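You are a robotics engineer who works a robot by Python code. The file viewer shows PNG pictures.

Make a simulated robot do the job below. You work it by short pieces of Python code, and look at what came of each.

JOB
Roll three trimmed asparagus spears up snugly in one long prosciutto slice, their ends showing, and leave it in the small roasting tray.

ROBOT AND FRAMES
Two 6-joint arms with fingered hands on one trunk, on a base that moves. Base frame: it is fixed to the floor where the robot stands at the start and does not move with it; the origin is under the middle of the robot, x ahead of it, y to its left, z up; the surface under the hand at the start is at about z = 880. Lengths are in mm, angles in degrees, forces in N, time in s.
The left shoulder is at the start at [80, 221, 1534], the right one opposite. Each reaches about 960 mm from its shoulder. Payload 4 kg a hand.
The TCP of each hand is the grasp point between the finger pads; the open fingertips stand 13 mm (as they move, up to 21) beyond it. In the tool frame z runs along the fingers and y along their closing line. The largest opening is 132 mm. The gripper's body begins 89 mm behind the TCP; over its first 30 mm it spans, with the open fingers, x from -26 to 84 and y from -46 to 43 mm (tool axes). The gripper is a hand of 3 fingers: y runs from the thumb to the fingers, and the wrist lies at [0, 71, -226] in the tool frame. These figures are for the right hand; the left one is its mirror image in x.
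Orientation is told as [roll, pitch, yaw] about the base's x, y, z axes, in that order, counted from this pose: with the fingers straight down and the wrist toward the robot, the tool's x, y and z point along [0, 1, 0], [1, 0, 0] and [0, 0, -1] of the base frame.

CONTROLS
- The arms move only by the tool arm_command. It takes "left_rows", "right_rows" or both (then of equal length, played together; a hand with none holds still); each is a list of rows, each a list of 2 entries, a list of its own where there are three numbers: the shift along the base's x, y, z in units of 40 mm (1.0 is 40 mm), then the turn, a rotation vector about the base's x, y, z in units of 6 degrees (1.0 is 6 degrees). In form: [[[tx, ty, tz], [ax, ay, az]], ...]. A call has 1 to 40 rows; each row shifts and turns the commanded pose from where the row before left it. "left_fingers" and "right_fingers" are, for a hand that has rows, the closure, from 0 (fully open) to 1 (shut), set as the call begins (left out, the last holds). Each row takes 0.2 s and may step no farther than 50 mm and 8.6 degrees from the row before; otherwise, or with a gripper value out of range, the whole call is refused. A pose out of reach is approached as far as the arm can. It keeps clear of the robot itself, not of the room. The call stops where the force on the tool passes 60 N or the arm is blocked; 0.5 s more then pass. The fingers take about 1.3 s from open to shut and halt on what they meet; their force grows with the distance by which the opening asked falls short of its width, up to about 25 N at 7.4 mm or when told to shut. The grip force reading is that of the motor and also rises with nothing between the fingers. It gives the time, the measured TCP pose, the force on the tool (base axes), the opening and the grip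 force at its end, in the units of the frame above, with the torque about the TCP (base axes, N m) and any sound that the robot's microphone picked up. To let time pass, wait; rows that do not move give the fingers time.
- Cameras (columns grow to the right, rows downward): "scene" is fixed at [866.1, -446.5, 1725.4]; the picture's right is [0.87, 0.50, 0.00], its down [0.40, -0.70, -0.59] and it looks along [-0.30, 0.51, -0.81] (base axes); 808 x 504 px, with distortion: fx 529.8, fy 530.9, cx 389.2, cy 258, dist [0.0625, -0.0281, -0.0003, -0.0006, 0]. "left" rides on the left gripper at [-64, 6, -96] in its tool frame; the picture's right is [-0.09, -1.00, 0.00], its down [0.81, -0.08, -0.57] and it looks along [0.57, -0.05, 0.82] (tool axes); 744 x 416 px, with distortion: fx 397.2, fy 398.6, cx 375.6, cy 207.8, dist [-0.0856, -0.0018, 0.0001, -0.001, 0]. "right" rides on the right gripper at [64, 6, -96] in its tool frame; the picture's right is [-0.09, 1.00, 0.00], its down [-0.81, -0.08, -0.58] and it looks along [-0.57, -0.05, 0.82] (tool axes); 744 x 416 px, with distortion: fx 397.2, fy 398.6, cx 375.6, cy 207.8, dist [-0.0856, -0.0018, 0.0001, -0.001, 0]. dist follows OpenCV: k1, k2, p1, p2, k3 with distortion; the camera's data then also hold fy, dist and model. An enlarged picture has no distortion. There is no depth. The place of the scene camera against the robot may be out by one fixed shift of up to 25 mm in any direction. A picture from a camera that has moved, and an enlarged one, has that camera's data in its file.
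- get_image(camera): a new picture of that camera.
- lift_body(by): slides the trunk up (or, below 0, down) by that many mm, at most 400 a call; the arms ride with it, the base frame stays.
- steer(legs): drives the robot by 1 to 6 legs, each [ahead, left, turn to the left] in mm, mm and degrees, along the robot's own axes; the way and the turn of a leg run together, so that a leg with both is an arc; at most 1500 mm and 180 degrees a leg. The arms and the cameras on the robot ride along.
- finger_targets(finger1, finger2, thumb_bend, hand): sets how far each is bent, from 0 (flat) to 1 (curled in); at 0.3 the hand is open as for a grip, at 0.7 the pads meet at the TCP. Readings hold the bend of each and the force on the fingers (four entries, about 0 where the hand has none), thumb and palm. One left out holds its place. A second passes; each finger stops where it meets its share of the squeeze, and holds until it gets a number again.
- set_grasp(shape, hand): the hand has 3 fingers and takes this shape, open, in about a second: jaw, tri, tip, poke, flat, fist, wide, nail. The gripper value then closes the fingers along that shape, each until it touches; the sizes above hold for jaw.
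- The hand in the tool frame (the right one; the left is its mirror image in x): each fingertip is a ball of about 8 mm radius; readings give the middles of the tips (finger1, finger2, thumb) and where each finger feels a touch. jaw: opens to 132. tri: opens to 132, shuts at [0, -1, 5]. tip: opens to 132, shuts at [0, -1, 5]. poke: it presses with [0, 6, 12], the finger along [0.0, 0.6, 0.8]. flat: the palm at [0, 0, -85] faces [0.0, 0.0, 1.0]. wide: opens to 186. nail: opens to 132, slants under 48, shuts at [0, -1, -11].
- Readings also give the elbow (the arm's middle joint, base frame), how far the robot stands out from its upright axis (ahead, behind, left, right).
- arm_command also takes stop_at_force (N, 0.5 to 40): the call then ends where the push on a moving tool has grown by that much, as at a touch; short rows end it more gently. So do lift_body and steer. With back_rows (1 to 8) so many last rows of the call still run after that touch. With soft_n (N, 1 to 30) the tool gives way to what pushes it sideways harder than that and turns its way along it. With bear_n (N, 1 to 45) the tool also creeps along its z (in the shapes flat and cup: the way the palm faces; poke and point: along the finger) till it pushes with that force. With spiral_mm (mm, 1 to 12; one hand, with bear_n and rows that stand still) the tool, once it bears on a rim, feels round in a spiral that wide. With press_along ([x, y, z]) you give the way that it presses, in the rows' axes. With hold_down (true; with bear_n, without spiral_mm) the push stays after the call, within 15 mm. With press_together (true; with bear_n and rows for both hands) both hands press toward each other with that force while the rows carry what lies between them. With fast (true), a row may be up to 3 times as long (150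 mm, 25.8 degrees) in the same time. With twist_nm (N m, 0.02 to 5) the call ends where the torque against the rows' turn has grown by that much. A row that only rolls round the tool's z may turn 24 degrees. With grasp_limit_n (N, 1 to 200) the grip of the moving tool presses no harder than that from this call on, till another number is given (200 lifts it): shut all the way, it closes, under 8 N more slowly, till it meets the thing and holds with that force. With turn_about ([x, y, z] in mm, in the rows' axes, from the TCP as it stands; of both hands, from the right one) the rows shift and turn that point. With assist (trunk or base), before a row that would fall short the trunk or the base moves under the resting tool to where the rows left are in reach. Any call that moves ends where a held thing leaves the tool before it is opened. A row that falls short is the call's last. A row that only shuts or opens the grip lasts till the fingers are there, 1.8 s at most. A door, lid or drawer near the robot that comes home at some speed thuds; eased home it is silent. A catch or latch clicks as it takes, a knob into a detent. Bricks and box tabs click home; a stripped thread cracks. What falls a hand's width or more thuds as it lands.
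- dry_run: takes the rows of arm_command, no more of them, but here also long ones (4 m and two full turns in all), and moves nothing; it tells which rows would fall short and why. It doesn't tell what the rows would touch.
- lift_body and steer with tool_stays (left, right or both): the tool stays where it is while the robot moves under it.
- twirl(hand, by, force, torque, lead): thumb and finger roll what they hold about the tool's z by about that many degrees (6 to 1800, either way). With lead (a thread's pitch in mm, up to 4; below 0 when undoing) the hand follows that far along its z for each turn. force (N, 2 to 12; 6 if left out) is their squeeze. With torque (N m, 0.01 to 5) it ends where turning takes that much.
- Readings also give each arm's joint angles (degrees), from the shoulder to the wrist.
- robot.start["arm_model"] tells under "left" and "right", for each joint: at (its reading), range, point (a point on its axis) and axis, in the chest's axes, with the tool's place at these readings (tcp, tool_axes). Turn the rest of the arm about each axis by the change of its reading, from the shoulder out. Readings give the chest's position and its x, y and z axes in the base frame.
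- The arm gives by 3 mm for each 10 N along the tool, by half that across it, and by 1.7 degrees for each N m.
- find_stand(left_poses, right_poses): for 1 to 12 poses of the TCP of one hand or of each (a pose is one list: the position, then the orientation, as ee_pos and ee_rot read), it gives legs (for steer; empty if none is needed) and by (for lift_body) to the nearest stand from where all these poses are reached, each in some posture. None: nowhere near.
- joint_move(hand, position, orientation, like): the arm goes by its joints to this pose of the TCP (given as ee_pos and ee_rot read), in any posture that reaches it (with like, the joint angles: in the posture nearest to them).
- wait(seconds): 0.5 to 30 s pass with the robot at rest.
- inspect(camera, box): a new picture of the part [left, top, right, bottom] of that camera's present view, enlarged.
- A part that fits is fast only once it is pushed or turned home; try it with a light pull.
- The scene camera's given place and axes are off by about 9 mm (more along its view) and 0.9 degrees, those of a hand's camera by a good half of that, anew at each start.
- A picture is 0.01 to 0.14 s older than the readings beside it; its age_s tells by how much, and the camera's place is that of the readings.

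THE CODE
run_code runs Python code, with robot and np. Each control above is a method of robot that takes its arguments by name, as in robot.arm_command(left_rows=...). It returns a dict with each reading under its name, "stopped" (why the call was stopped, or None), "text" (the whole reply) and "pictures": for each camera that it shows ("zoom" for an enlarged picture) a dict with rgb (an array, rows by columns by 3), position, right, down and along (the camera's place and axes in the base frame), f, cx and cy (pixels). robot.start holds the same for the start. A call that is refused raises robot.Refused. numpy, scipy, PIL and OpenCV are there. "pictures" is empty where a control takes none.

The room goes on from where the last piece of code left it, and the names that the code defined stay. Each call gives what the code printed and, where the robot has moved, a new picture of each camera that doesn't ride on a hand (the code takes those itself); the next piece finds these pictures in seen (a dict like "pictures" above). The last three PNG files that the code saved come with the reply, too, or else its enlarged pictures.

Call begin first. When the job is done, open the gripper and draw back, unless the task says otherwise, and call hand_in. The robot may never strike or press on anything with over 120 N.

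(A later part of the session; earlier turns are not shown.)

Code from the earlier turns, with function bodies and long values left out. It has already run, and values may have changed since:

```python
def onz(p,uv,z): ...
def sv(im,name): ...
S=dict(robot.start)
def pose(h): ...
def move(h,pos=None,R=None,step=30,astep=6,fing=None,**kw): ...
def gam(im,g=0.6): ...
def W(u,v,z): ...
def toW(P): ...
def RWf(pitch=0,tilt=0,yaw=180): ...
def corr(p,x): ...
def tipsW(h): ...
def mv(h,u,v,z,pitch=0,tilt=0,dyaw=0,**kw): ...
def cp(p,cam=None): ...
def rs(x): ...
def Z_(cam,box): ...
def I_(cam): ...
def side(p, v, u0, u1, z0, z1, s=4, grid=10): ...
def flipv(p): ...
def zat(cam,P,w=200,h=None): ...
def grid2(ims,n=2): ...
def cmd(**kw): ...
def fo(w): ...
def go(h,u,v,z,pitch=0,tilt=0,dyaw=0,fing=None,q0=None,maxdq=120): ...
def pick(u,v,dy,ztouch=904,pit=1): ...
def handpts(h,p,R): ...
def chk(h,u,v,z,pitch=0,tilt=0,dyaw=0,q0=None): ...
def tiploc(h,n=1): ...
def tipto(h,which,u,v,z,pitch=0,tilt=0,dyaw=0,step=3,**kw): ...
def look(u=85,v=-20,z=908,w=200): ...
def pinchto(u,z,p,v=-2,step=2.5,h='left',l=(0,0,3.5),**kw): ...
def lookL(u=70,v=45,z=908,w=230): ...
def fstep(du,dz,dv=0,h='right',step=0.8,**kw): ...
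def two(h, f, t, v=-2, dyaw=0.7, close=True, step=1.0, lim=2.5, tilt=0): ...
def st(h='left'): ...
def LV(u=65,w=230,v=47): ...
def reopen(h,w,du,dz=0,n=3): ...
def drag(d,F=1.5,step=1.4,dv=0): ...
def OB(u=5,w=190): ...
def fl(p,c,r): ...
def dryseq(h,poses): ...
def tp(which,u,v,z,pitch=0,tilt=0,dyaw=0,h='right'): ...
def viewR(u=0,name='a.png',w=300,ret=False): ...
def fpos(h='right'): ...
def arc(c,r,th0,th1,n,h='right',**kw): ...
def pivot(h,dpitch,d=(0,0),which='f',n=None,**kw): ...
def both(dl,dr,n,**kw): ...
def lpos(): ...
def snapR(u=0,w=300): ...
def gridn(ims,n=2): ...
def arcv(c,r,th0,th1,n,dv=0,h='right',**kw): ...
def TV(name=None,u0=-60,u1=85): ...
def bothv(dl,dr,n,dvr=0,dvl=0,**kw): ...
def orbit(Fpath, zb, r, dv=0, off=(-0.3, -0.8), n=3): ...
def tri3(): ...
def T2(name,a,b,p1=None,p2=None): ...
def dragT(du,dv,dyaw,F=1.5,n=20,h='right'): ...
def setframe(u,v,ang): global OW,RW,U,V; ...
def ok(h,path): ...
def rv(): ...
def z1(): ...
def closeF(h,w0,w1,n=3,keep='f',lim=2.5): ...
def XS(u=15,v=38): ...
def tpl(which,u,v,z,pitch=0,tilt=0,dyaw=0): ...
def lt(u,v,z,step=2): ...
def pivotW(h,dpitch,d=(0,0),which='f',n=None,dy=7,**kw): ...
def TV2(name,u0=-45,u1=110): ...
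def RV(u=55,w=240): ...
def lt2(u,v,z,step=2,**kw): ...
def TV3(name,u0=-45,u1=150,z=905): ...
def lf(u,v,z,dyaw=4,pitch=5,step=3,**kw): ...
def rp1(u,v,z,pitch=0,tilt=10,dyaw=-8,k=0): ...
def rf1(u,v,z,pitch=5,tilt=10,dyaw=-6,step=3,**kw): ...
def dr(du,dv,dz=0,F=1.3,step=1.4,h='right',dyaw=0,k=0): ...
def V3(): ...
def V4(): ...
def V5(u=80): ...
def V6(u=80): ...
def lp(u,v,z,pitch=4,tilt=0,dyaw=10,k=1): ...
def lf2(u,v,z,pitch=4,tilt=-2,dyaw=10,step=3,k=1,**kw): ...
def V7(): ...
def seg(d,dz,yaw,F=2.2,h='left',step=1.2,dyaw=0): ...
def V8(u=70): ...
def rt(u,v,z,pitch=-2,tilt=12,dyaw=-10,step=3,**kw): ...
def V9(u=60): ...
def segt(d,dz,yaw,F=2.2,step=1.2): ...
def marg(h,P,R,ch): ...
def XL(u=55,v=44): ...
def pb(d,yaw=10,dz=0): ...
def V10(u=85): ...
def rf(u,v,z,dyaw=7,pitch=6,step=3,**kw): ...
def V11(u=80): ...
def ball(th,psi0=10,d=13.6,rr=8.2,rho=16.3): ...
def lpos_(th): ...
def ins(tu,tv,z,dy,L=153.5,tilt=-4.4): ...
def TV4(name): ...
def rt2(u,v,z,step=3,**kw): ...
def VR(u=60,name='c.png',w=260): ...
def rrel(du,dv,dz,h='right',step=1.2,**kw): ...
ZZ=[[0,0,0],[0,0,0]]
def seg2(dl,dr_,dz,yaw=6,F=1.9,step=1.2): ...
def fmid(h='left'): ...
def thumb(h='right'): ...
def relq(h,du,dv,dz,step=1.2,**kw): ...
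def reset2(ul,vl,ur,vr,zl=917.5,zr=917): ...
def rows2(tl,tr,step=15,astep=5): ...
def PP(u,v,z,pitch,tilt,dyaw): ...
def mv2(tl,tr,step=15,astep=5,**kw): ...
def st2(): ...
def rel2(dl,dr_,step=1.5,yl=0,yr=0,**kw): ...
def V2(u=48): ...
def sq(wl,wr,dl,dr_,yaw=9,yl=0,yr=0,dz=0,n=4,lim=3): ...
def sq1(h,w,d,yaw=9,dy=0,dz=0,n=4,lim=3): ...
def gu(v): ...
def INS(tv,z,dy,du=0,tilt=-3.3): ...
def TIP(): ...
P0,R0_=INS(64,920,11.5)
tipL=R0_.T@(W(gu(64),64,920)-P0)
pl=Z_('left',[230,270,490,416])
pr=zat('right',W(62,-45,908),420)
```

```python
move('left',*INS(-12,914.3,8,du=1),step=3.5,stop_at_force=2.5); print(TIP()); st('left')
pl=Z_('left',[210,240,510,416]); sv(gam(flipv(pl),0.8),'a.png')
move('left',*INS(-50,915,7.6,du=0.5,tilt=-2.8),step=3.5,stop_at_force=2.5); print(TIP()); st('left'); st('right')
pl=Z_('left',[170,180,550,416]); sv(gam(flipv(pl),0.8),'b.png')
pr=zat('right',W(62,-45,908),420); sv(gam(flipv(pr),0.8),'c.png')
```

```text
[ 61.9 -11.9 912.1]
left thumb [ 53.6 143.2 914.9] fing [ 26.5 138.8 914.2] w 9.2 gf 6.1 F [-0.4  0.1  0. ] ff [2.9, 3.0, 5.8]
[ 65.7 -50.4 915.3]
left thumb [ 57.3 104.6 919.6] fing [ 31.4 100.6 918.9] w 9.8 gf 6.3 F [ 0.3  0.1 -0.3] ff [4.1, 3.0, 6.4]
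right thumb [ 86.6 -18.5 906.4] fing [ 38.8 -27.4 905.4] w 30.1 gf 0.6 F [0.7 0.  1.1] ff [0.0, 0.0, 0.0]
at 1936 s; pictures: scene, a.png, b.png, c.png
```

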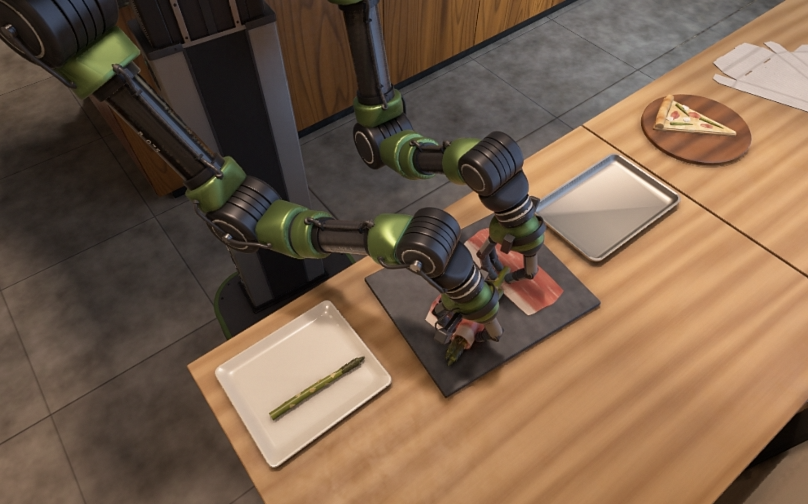

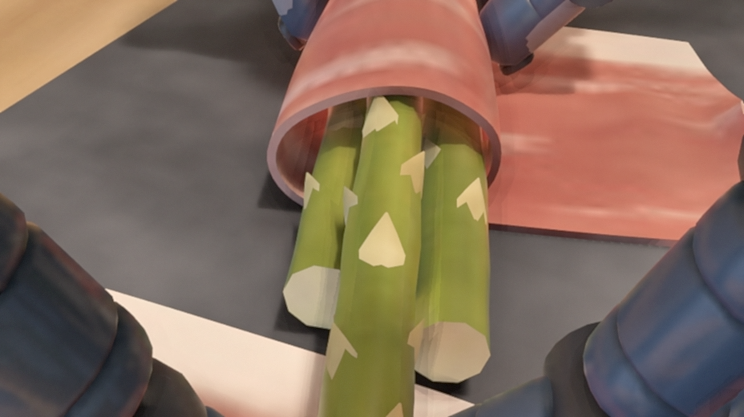

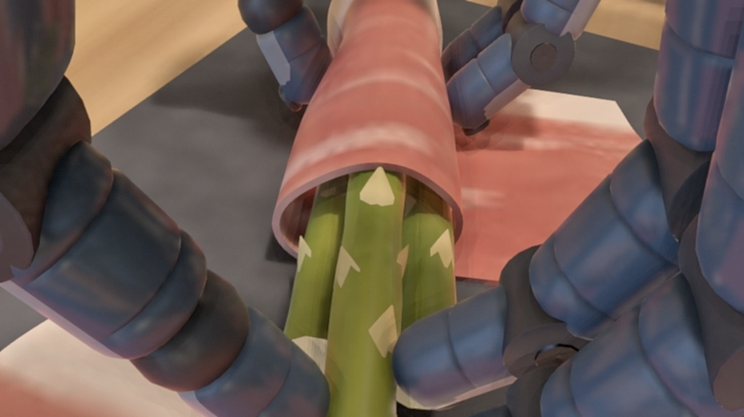

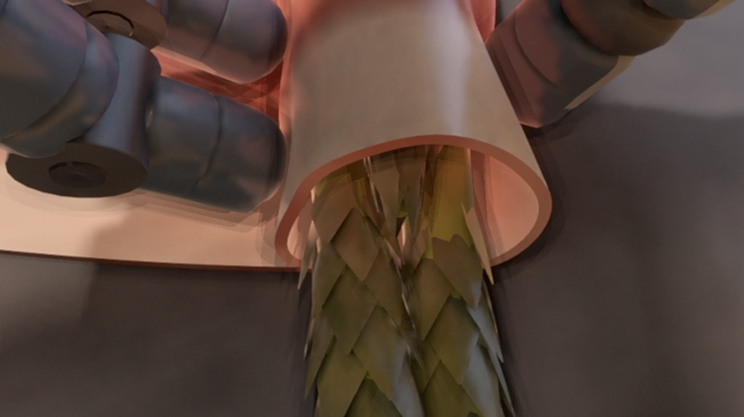

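```python
move('left',*INS(-80.5,915.3,7.6,du=0.5,tilt=-2.8),step=3,stop_at_force=2.5); print(TIP()); st('left'); st('right')
pl=Z_('left',[150,130,570,366]); sv(gam(flipv(pl),0.8),'a.png'); TV3('b.png')
pr=zat('right',W(62,-45,908),420); sv(gam(flipv(pr),0.8),'c.png')
```

```text
[ 69.7 -81.6 913.7]
left thumb [ 61.6  73.3 918. ] fing [ 35.6  69.5 917.2] w 9.8 gf 6.0 F [0.1 0.9 0.3] ff [3.7, 3.0, 6.4]
right thumb [ 86.8 -19.  907.3] fing [ 38.7 -27.6 905.3] w 32.0 gf 0.5 F [-0.1  0.1  1.9] ff [0.0, 0.0, 0.0]
at 1939 s; pictures: scene, a.png, b.png, c.png
```

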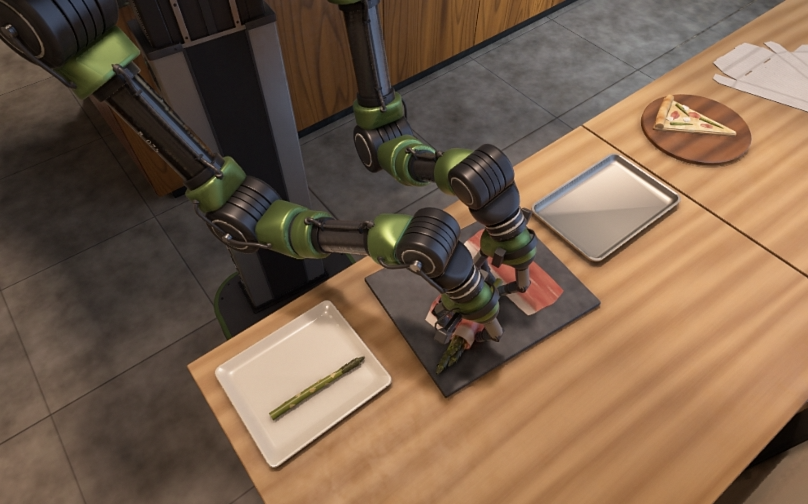

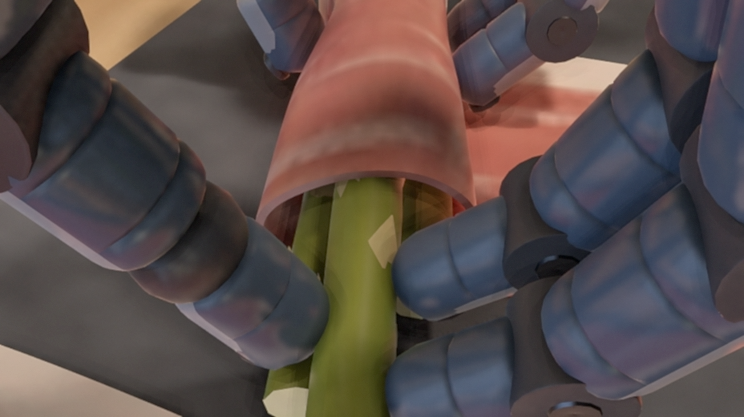

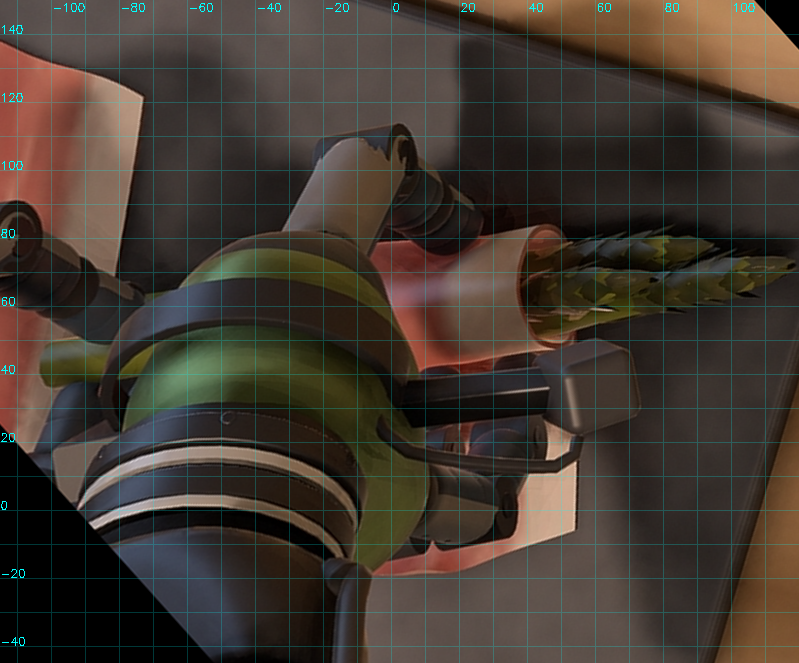

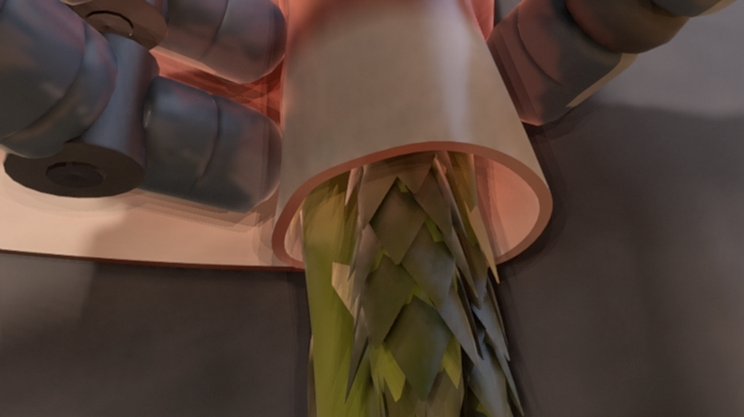

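```python
cmd(left_rows=[ZZ]*2+[[[0,0,1/40],[0,0,0]]]*3,left_fingers=fo(24)); st('left')
relq('left',0,4,14,2.5); relq('left',0,6,25,6); 
mv('left',42,115,972,0,-25,10,step=15,fing=0.0); mv('left',35,160,930,0,-42,12,step=15)
sv(XL(56,44),'a.png'); TV3('b.png'); pl=zat('left',W(52,55,908),330); sv(gam(flipv(pl),0.8),'c.png'); st('right')
```

```text
left thumb [ 67.8  75.1 918. ] fing [ 27.6  68.7 918.1] w 22.1 gf 0.1 F [ 0.3  0.9 -0.7] ff [0.1, 0.1, 0.0]
right thumb [ 86.9 -18.9 907.3] fing [ 38.8 -27.4 905.3] w 31.9 gf 0.6 F [-0.6 -0.4  1.9] ff [0.1, 0.0, 0.0]
at 1947 s; pictures: scene, a.png, b.png, c.png
```

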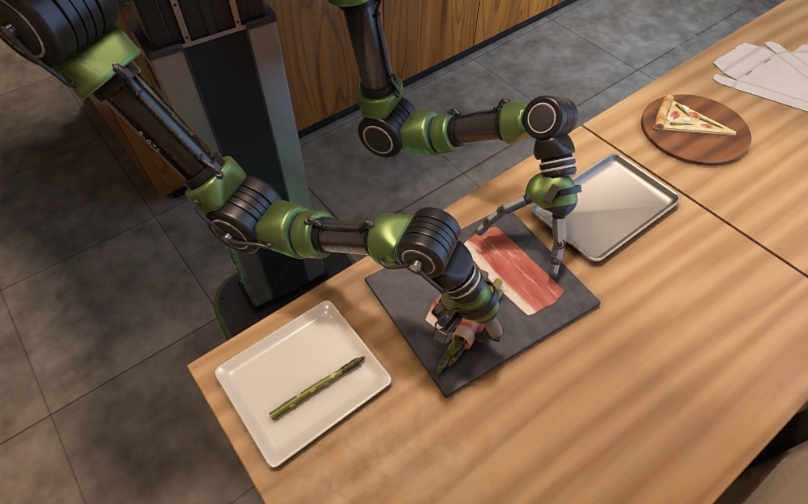

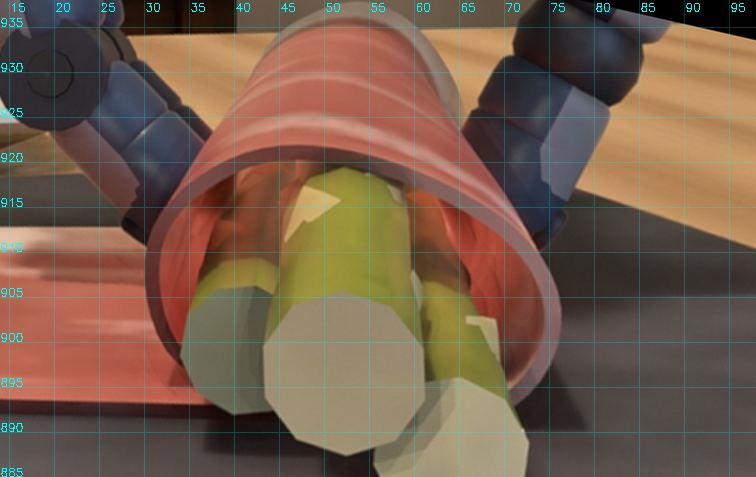

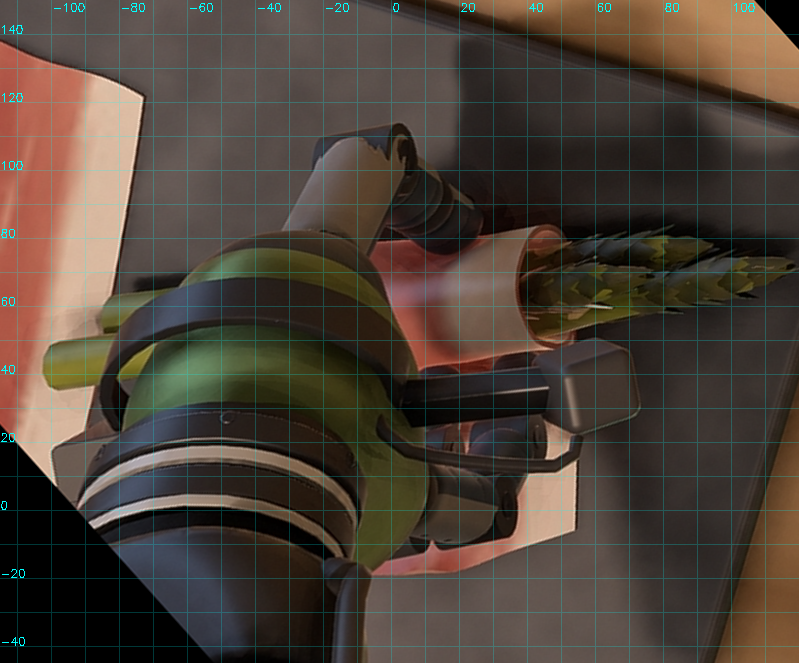

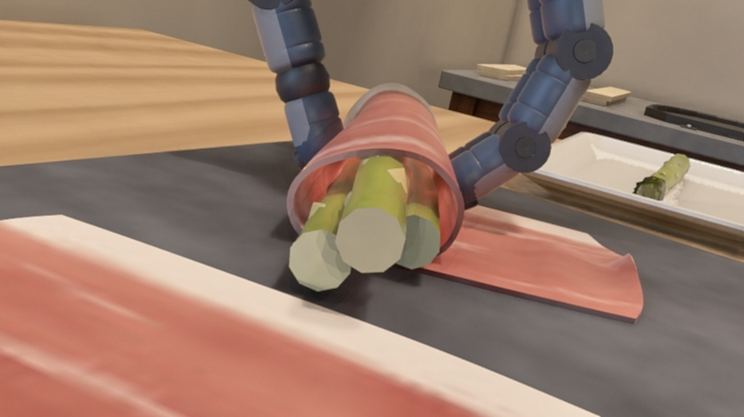

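```python
mv('left',45,115,972,0,-25,10,step=15,fing=fo(58)); mv('left',52,50,960,0,-7,9,step=15)
print(ok('left',[PP(54.5,29,950,0,-7,9),PP(54.5,29,911,0,-7,9)]))
mv('left',54.5,29,945,0,-7,9,step=5,stop_at_force=3); mv('left',54.5,29,918,0,-7,9,step=3,stop_at_force=2.5)
zl=tipsW('left')[:2,2].min(); relq('left',0,0,904.8-zl,1.2,stop_at_force=2.5); st2(); V2(56)
```

```text
(2, 'every row is in reach')
left f [14.9, 36.7, 904.4] [18.9, 13.4, 906.5] t [90.9, 37.5, 905.4] w 57.8 F [-0.1 -0.3  0.3] ff [0.0, 0.0, 0.0]
right f [41.0, -39.3, 903.6] [36.5, -15.8, 907.1] t [86.9, -19.0, 907.3] w 31.9 F [1.  0.  0.6] ff [0.0, 0.0, 0.1]
at 1957 s; pictures: scene, a.png, c.png
```

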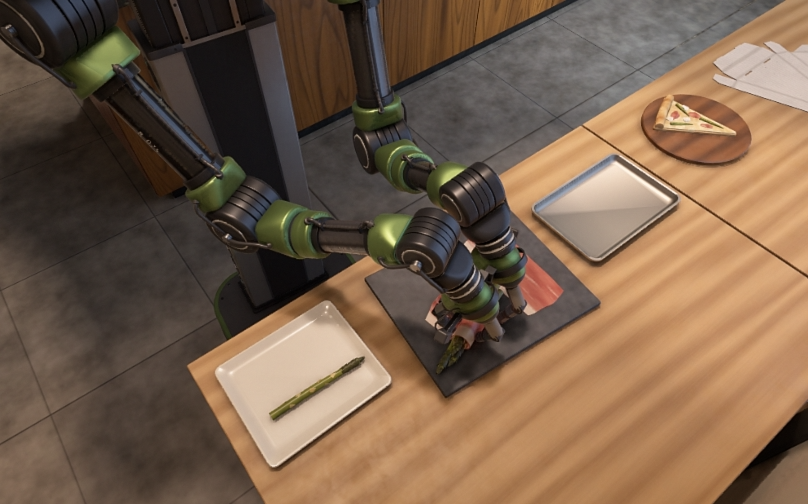

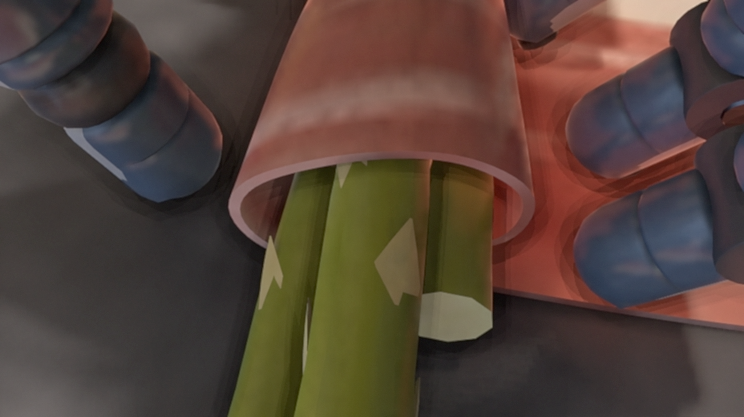

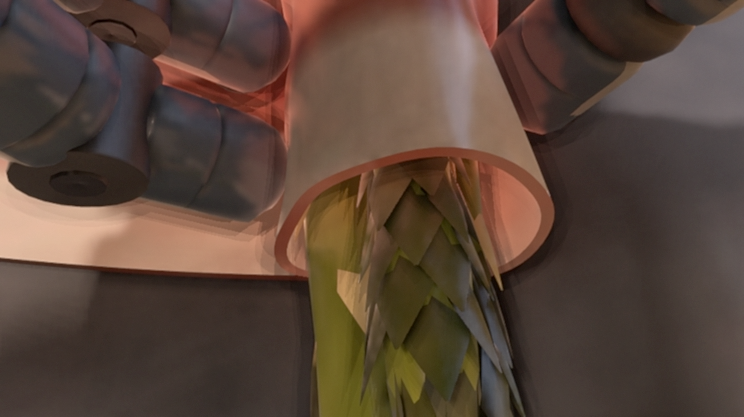

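```python
sq1('left',48,0,n=4,lim=1); sq1('left',40,0.5,n=6,lim=1); st2(); cmd(left_rows=[ZZ]*6); st2(); print(S['left_finger_force']); V2(56)
```

```text
left f [24.1, 35.6, 903.0] [28.5, 13.0, 905.2] t [82.4, 34.3, 905.7] w 39.4 F [0.2 0.8 0.1] ff [0.1, 0.1, 0.0]
right f [41.0, -39.3, 903.6] [36.5, -15.8, 907.1] t [86.9, -19.0, 907.3] w 31.9 F [-0.2 -1.1  1.1] ff [0.1, 0.1, 0.0]
left f [24.3, 35.5, 903.1] [28.8, 12.8, 905.3] t [82.7, 34.2, 905.8] w 39.4 F [0.2 0.5 0.9] ff [0.1, 0.0, 0.0]
right f [41.0, -39.3, 903.6] [36.5, -15.8, 907.1] t [86.9, -19.0, 907.3] w 31.9 F [ 0.4 -0.5  0.7] ff [0.0, 0.0, 0.0]
0.1
at 1962 s; pictures: scene, a.png, c.png
```

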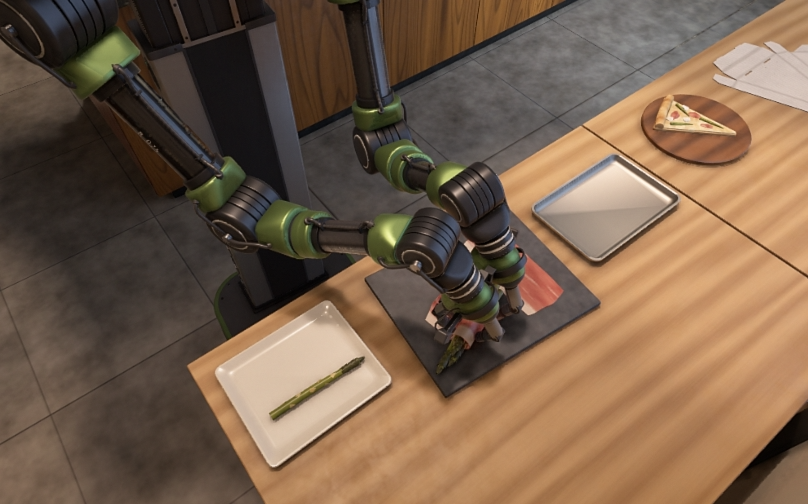

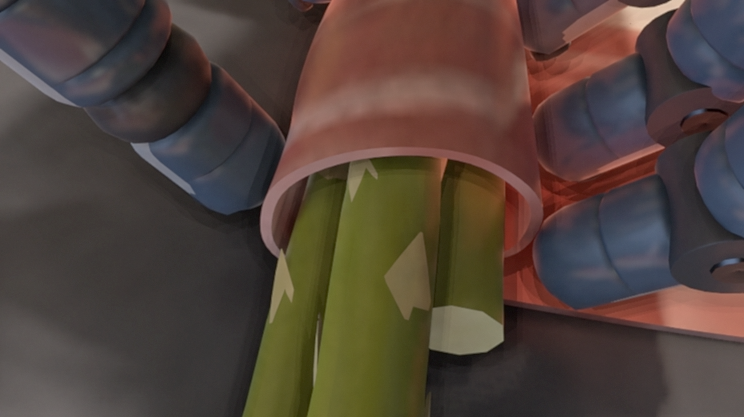

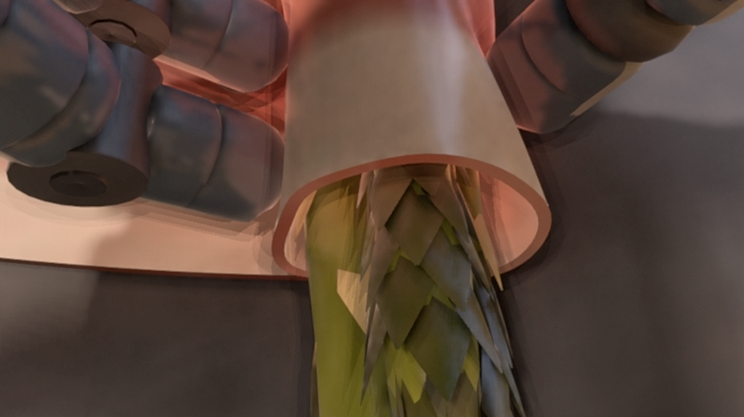

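```python
sq1('left',35,2.3,dz=1,n=6,lim=1); cmd(left_rows=[ZZ]*3); st2(); print(S['left_finger_force'])
sq1('right',44,0,yaw=11,n=5); st2(); V2(56)
```

```text
left f [27.8, 38.3, 904.2] [31.7, 14.6, 905.2] t [81.2, 34.9, 905.7] w 32.9 F [-0.7 -0.6  0.8] ff [0.1, 0.1, 0.0]
right f [41.0, -39.3, 903.7] [36.5, -15.8, 907.2] t [86.9, -19.0, 907.4] w 32.0 F [-0.3 -0.4  1.4] ff [0.0, 0.1, 0.0]
0.7
left f [29.5, 38.4, 903.8] [31.8, 14.6, 905.1] t [81.3, 34.9, 905.6] w 32.6 F [-0.7 -0.2 -0.2] ff [0.0, 0.1, 0.0]
right f [32.9, -41.7, 903.1] [28.6, -17.6, 906.0] t [90.7, -18.8, 906.4] w 44.2 F [ 0.5  0.  -0.4] ff [0.0, 0.0, 0.0]
at 1965 s; pictures: scene, a.png, c.png
```

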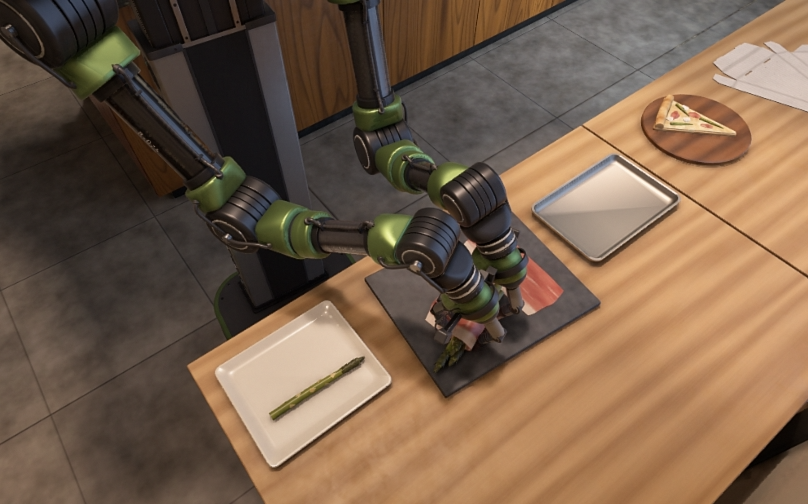

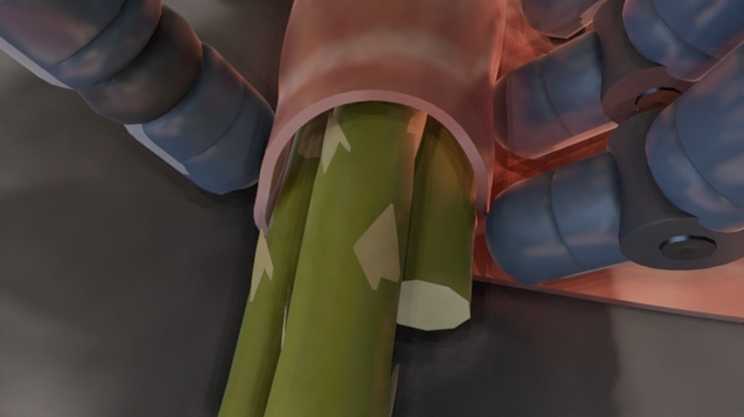

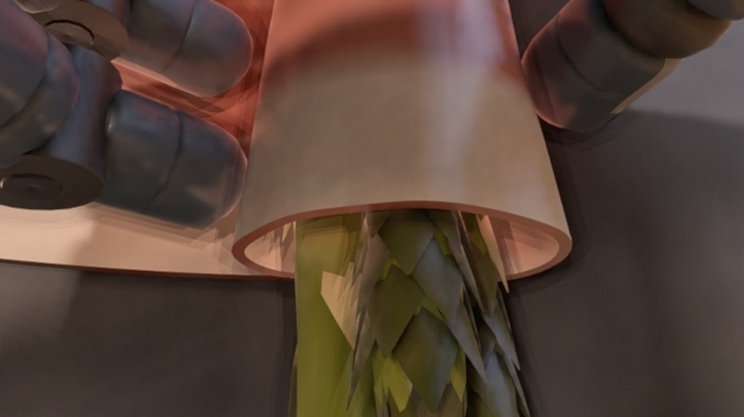

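```python
sq1('right',58,0,yaw=11,n=3); relq('right',0,-2,12,3); relq('right',0,-8,30,7)
mv('right',30,-120,975,0,22,2,step=15,fing=0.0); mv('right',40,-175,945,-6,35,-6,step=15); st2()
TV3('b.png',z=902); VR(62,'c.png',300)
```

```text
left f [30.8, 38.4, 904.6] [34.4, 15.1, 907.0] t [80.4, 35.4, 905.4] w 32.3 F [-0.1  0.3  0.5] ff [0.0, 0.1, 0.0]
right f [-34.9, -175.7, 931.5] [-33.8, -155.3, 944.7] t [114.1, -178.4, 946.3] w 131.7 F [-0.5  0.2 -0.6] ff [0.0, 0.1, 0.1]
at 1973 s; pictures: scene, b.png, c.png
```

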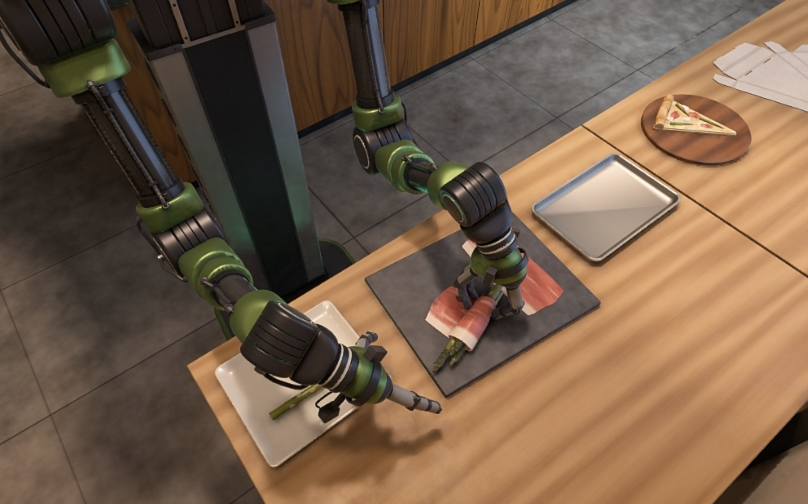

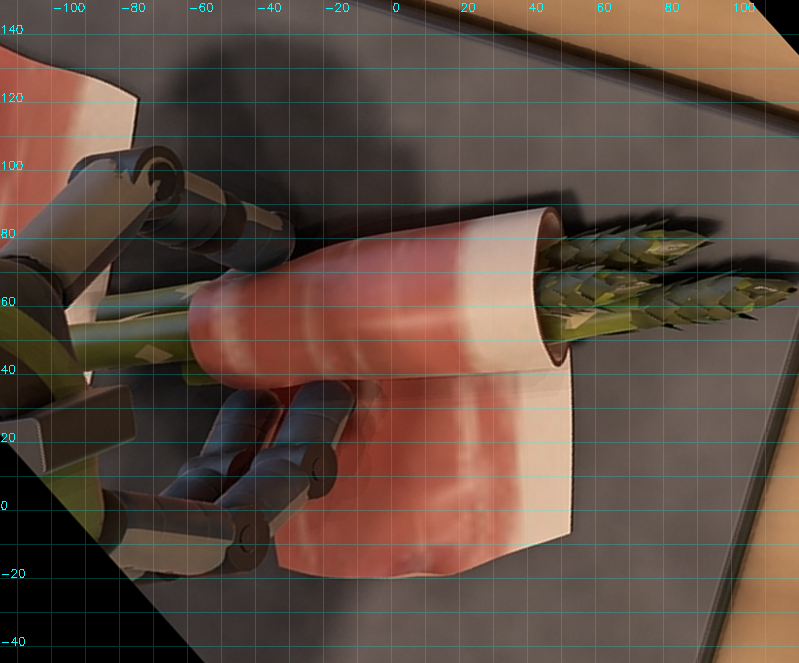

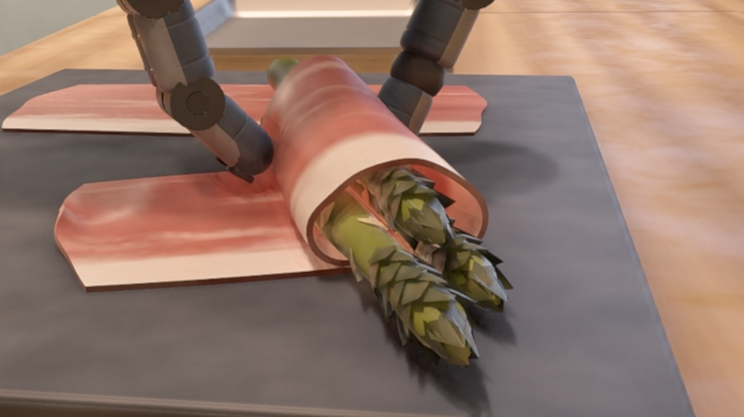

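```python
p=I_('scene')
for px in [(326,301),(392,383),(274,466),(216,370)]: print(toW(onz(p,px,900)).round(0))
print(ok('right',[tp('t',66.8,-133,945,4,14,2),tp('t',66.8,-133,904,4,14,2),tp('t',62,-96,904,4,14,2)]))
mv('right',10,-150,965,0,22,0,step=15)
rt2(66.8,-134,935,step=12); rt2(66.8,-133,912,step=5,stop_at_force=3); p=thumb(); relq('right',66.6-p[0],-132-p[1],904-p[2],1.5,stop_at_force=2.5); st('right')
TV3('b.png',z=902); pr=zat('right',W(65,-105,903),330); sv(gam(flipv(pr),0.8),'c.png')
```

```text
[[-165. -142.  900.]]
[[  27. -177.  900.]]
[[ -17. -388.  900.]]
[[-204. -353.  900.]]
(5, 'every row is in reach')
right thumb [  65.3 -133.4  903.3] fing [ -83.6 -138.8  911.6] w 131.7 gf 0.1 F [-0.7  0.1  0.2] ff [0.1, 0.0, 0.0]
at 1979 s; pictures: scene, b.png, c.png
```

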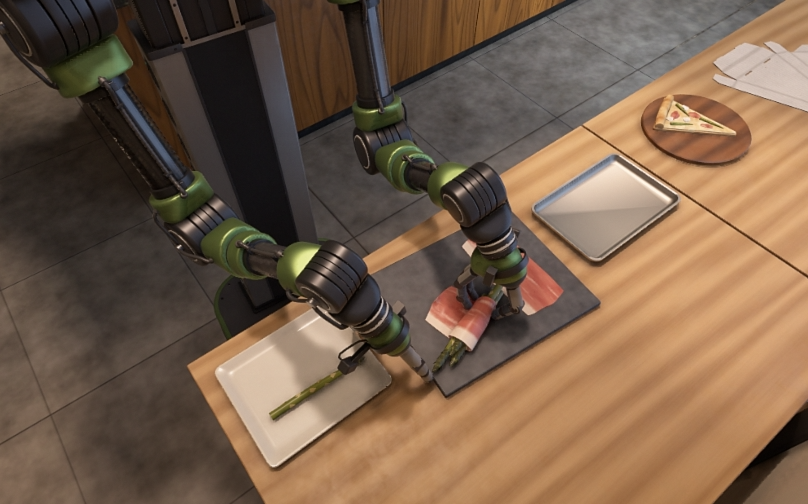

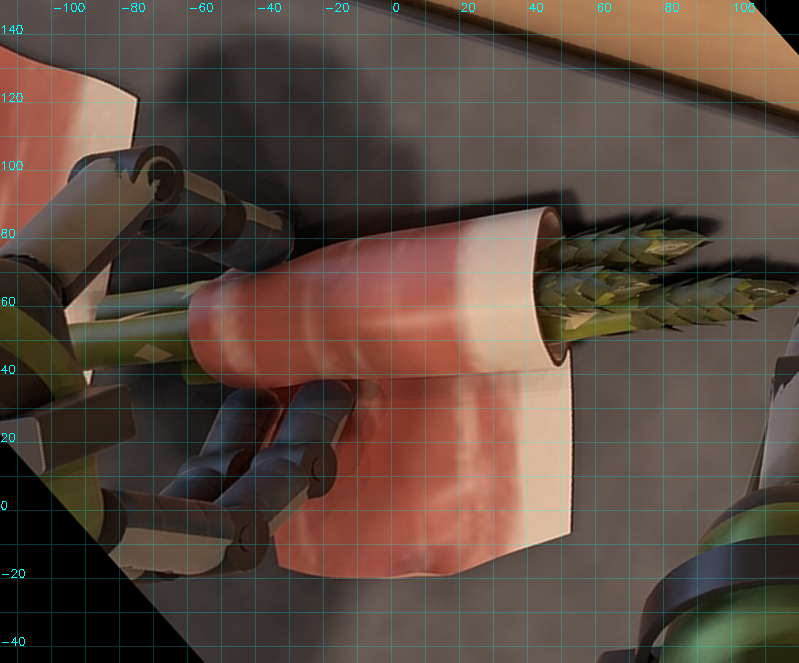

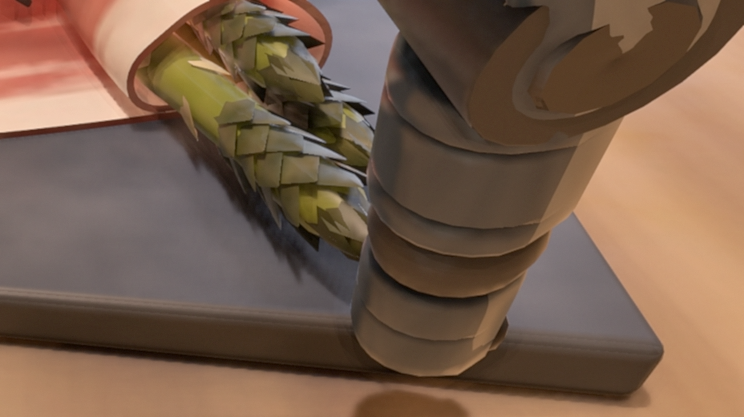

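```python
relq('right',-0.5,18,0.7,1.3,stop_at_force=2.5); st('right'); st('left')
TV3('b.png',z=902); pr=zat('right',W(65,-90,903),360); sv(gam(flipv(pr),0.8),'c.png'); pl=zat('left',W(56,45,905),420); sv(gam(flipv(pl),0.8),'a.png')
```

```text
right thumb [  64.  -115.6  904. ] fing [ -84.9 -120.8  912.3] w 131.7 gf 0.0 F [ 1.3 -0.9  0.2] ff [0.0, 0.1, 0.5]
left thumb [ 80.6  35.6 905.2] fing [ 32.3  26.8 905.7] w 32.4 gf 0.5 F [-0.7 -0.1  0.1] ff [0.0, 0.0, 0.0]
at 1983 s; pictures: scene, b.png, c.png, a.png
```

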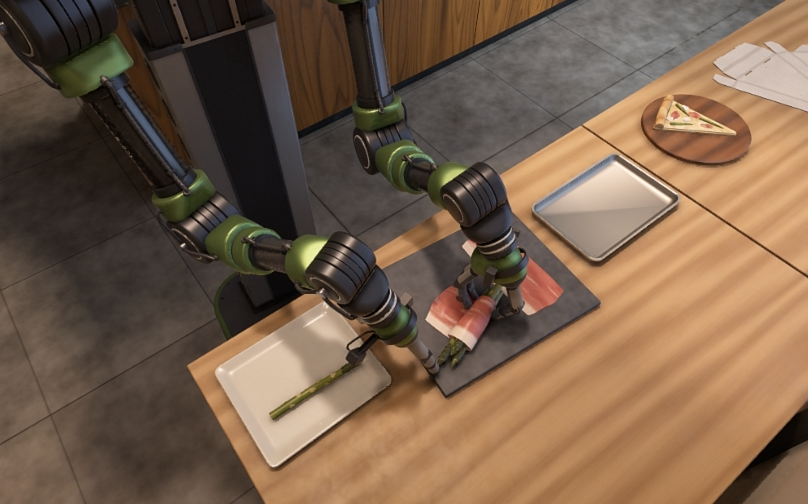

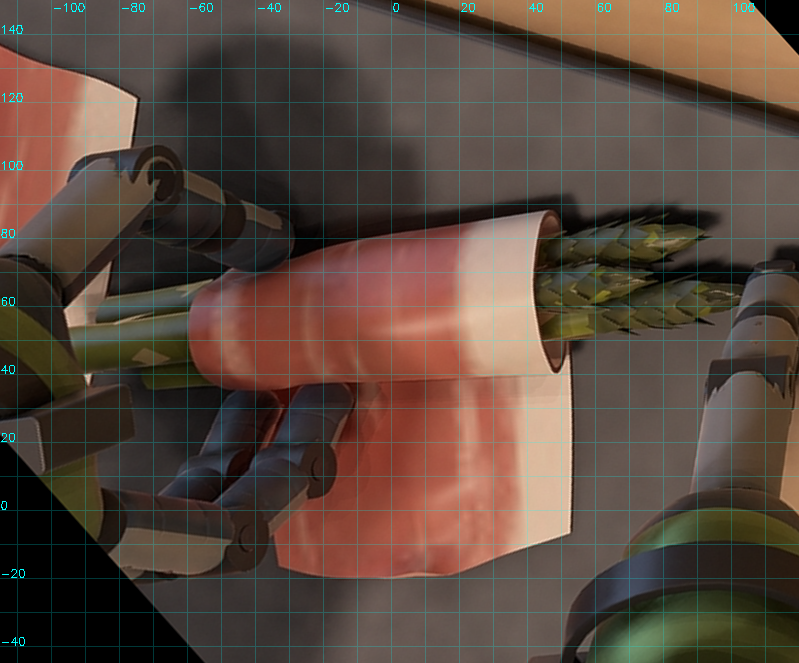

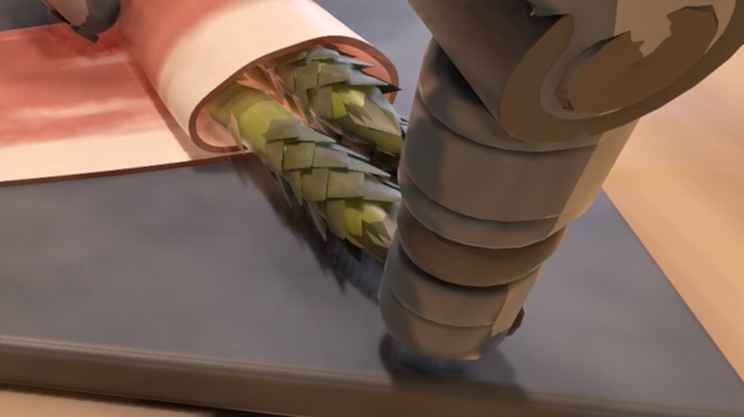

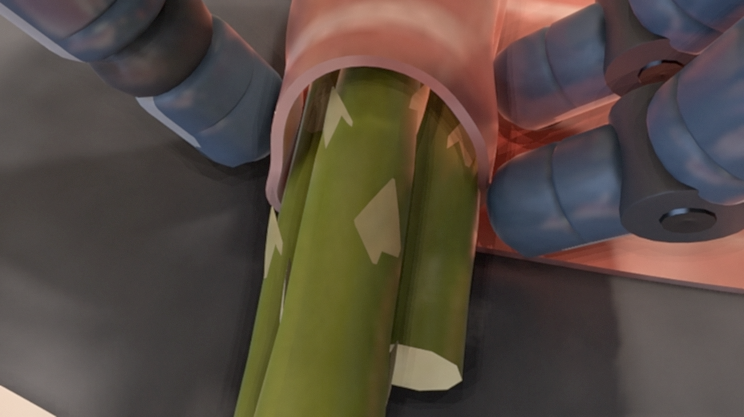

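```python
relq('right',-1.5,17,0,1.3,stop_at_force=2.5); st('right'); st('left')
relq('right',0.5,-8,1,2.5)
TV3('b.png',z=902); pr=zat('right',W(65,-70,903),360); sv(gam(flipv(pr),0.8),'c.png'); pl=zat('left',W(56,55,905),520); sv(gam(flipv(pl),0.8),'a.png')
```

```text
right thumb [ 60.7 -99.3 903.1] fing [ -88.2 -104.4  911.4] w 131.4 gf 0.0 F [-0.2 -0.8  0. ] ff [0.1, 0.0, 0.7]
left thumb [ 80.6  35.6 905.3] fing [ 32.3  26.8 905.8] w 32.4 gf 0.8 F [-0.7  0.4  0.5] ff [0.0, 0.0, 0.0]
at 1987 s; pictures: scene, b.png, c.png, a.png
```

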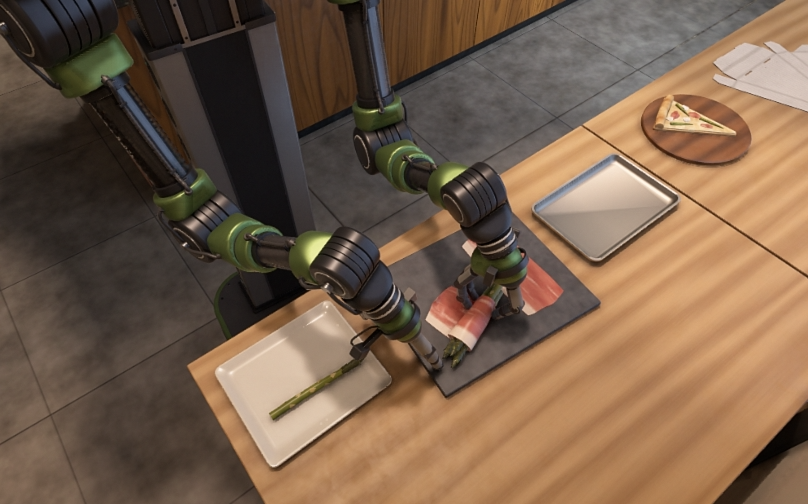

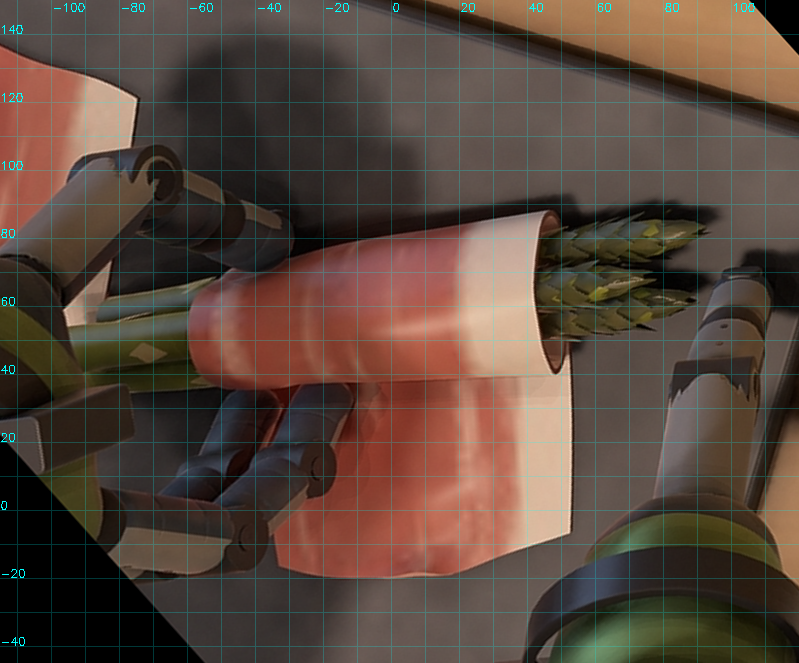

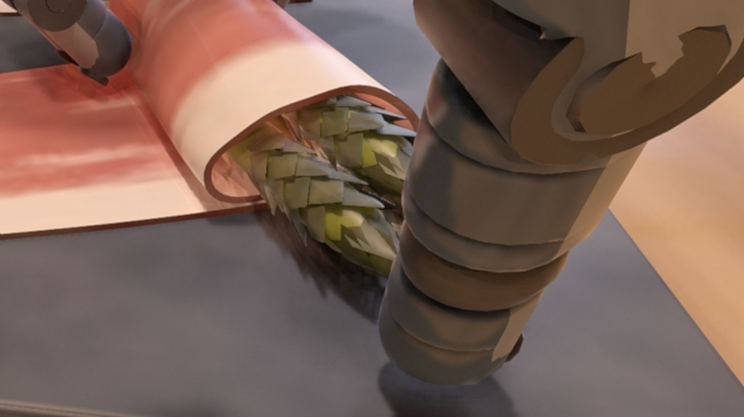

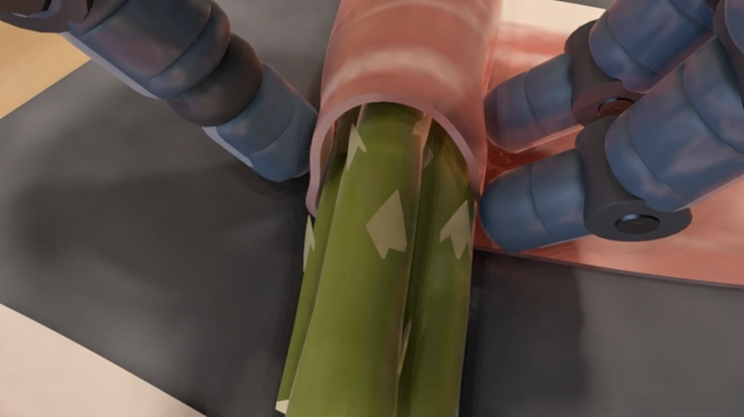

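```python
relq('right',0,-8,28,6); mv('right',45,-150,936,-6,40,-4,step=12)
pr=zat('right',W(64,-48,906),170); sv(gam(flipv(pr),0.8),'c.png'); sv(side(pr,-48,25,105,885,935,s=9,grid=5),'a.png')
print(toW(pr['position']))
```

```text
[  31.9 -250.1  968.5]
at 1990 s; pictures: scene, c.png, a.png
```

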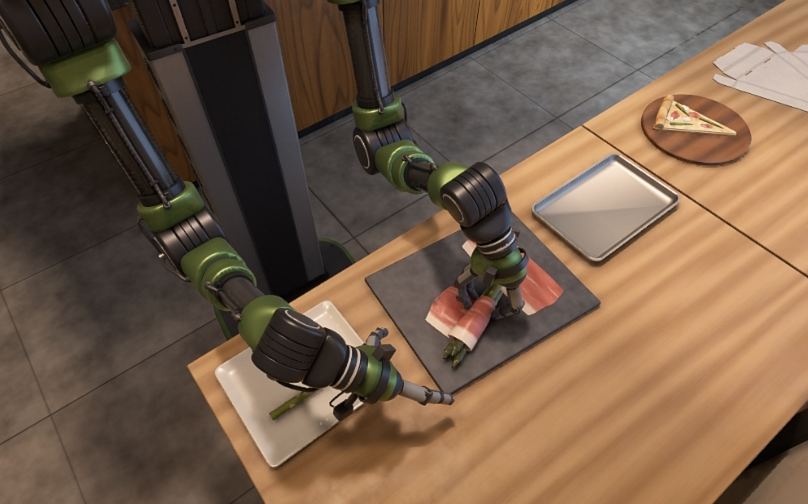

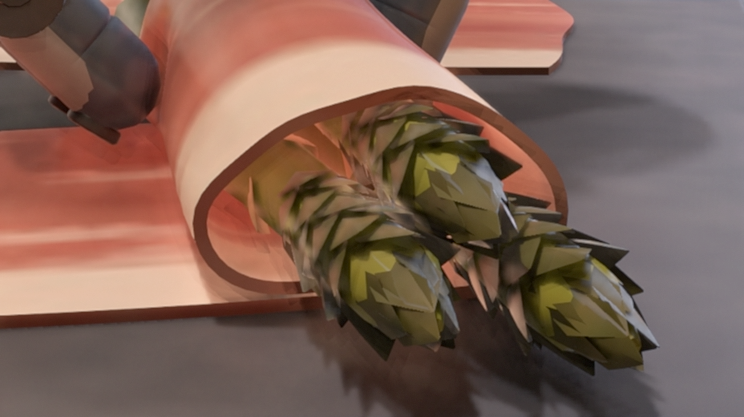

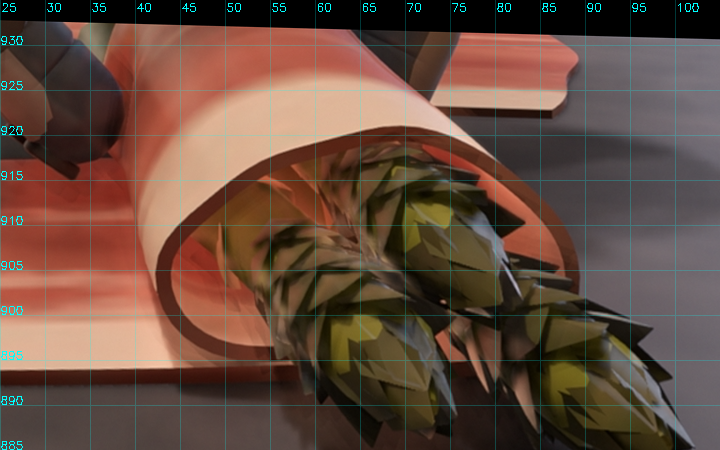

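```python
mv('right',50,-120,970,0,22,3,step=15,fing=fo(56)); mv('right',62,-45,955,0,7,7,step=15)
print(ok('right',[PP(64,-27,945,0,7,7),PP(64,-27,911,0,7,7),PP(82,-25,911,0,7,12.5)]))
mv('right',64,-27,942,0,7,7,step=5,stop_at_force=3); mv('right',64,-27,918,0,7,7,step=3,stop_at_force=2.5)
zr=tipsW('right')[:2,2].min(); relq('right',0,0,904.5-zr,1.2,stop_at_force=2.5); st2(); V2(58)
```

```text
(3, 'every row is in reach')
left f [30.8, 38.3, 906.4] [33.4, 15.3, 908.5] t [80.4, 35.3, 907.0] w 32.4 F [-0.5 -0.5  1.2] ff [0.1, 0.1, 0.0]
right f [30.5, -42.5, 903.8] [27.9, -19.4, 907.4] t [101.9, -21.7, 907.4] w 56.5 F [-0.4 -0.3  0.5] ff [0.0, 0.0, 0.1]
at 1999 s; pictures: scene, a.png, c.png
```

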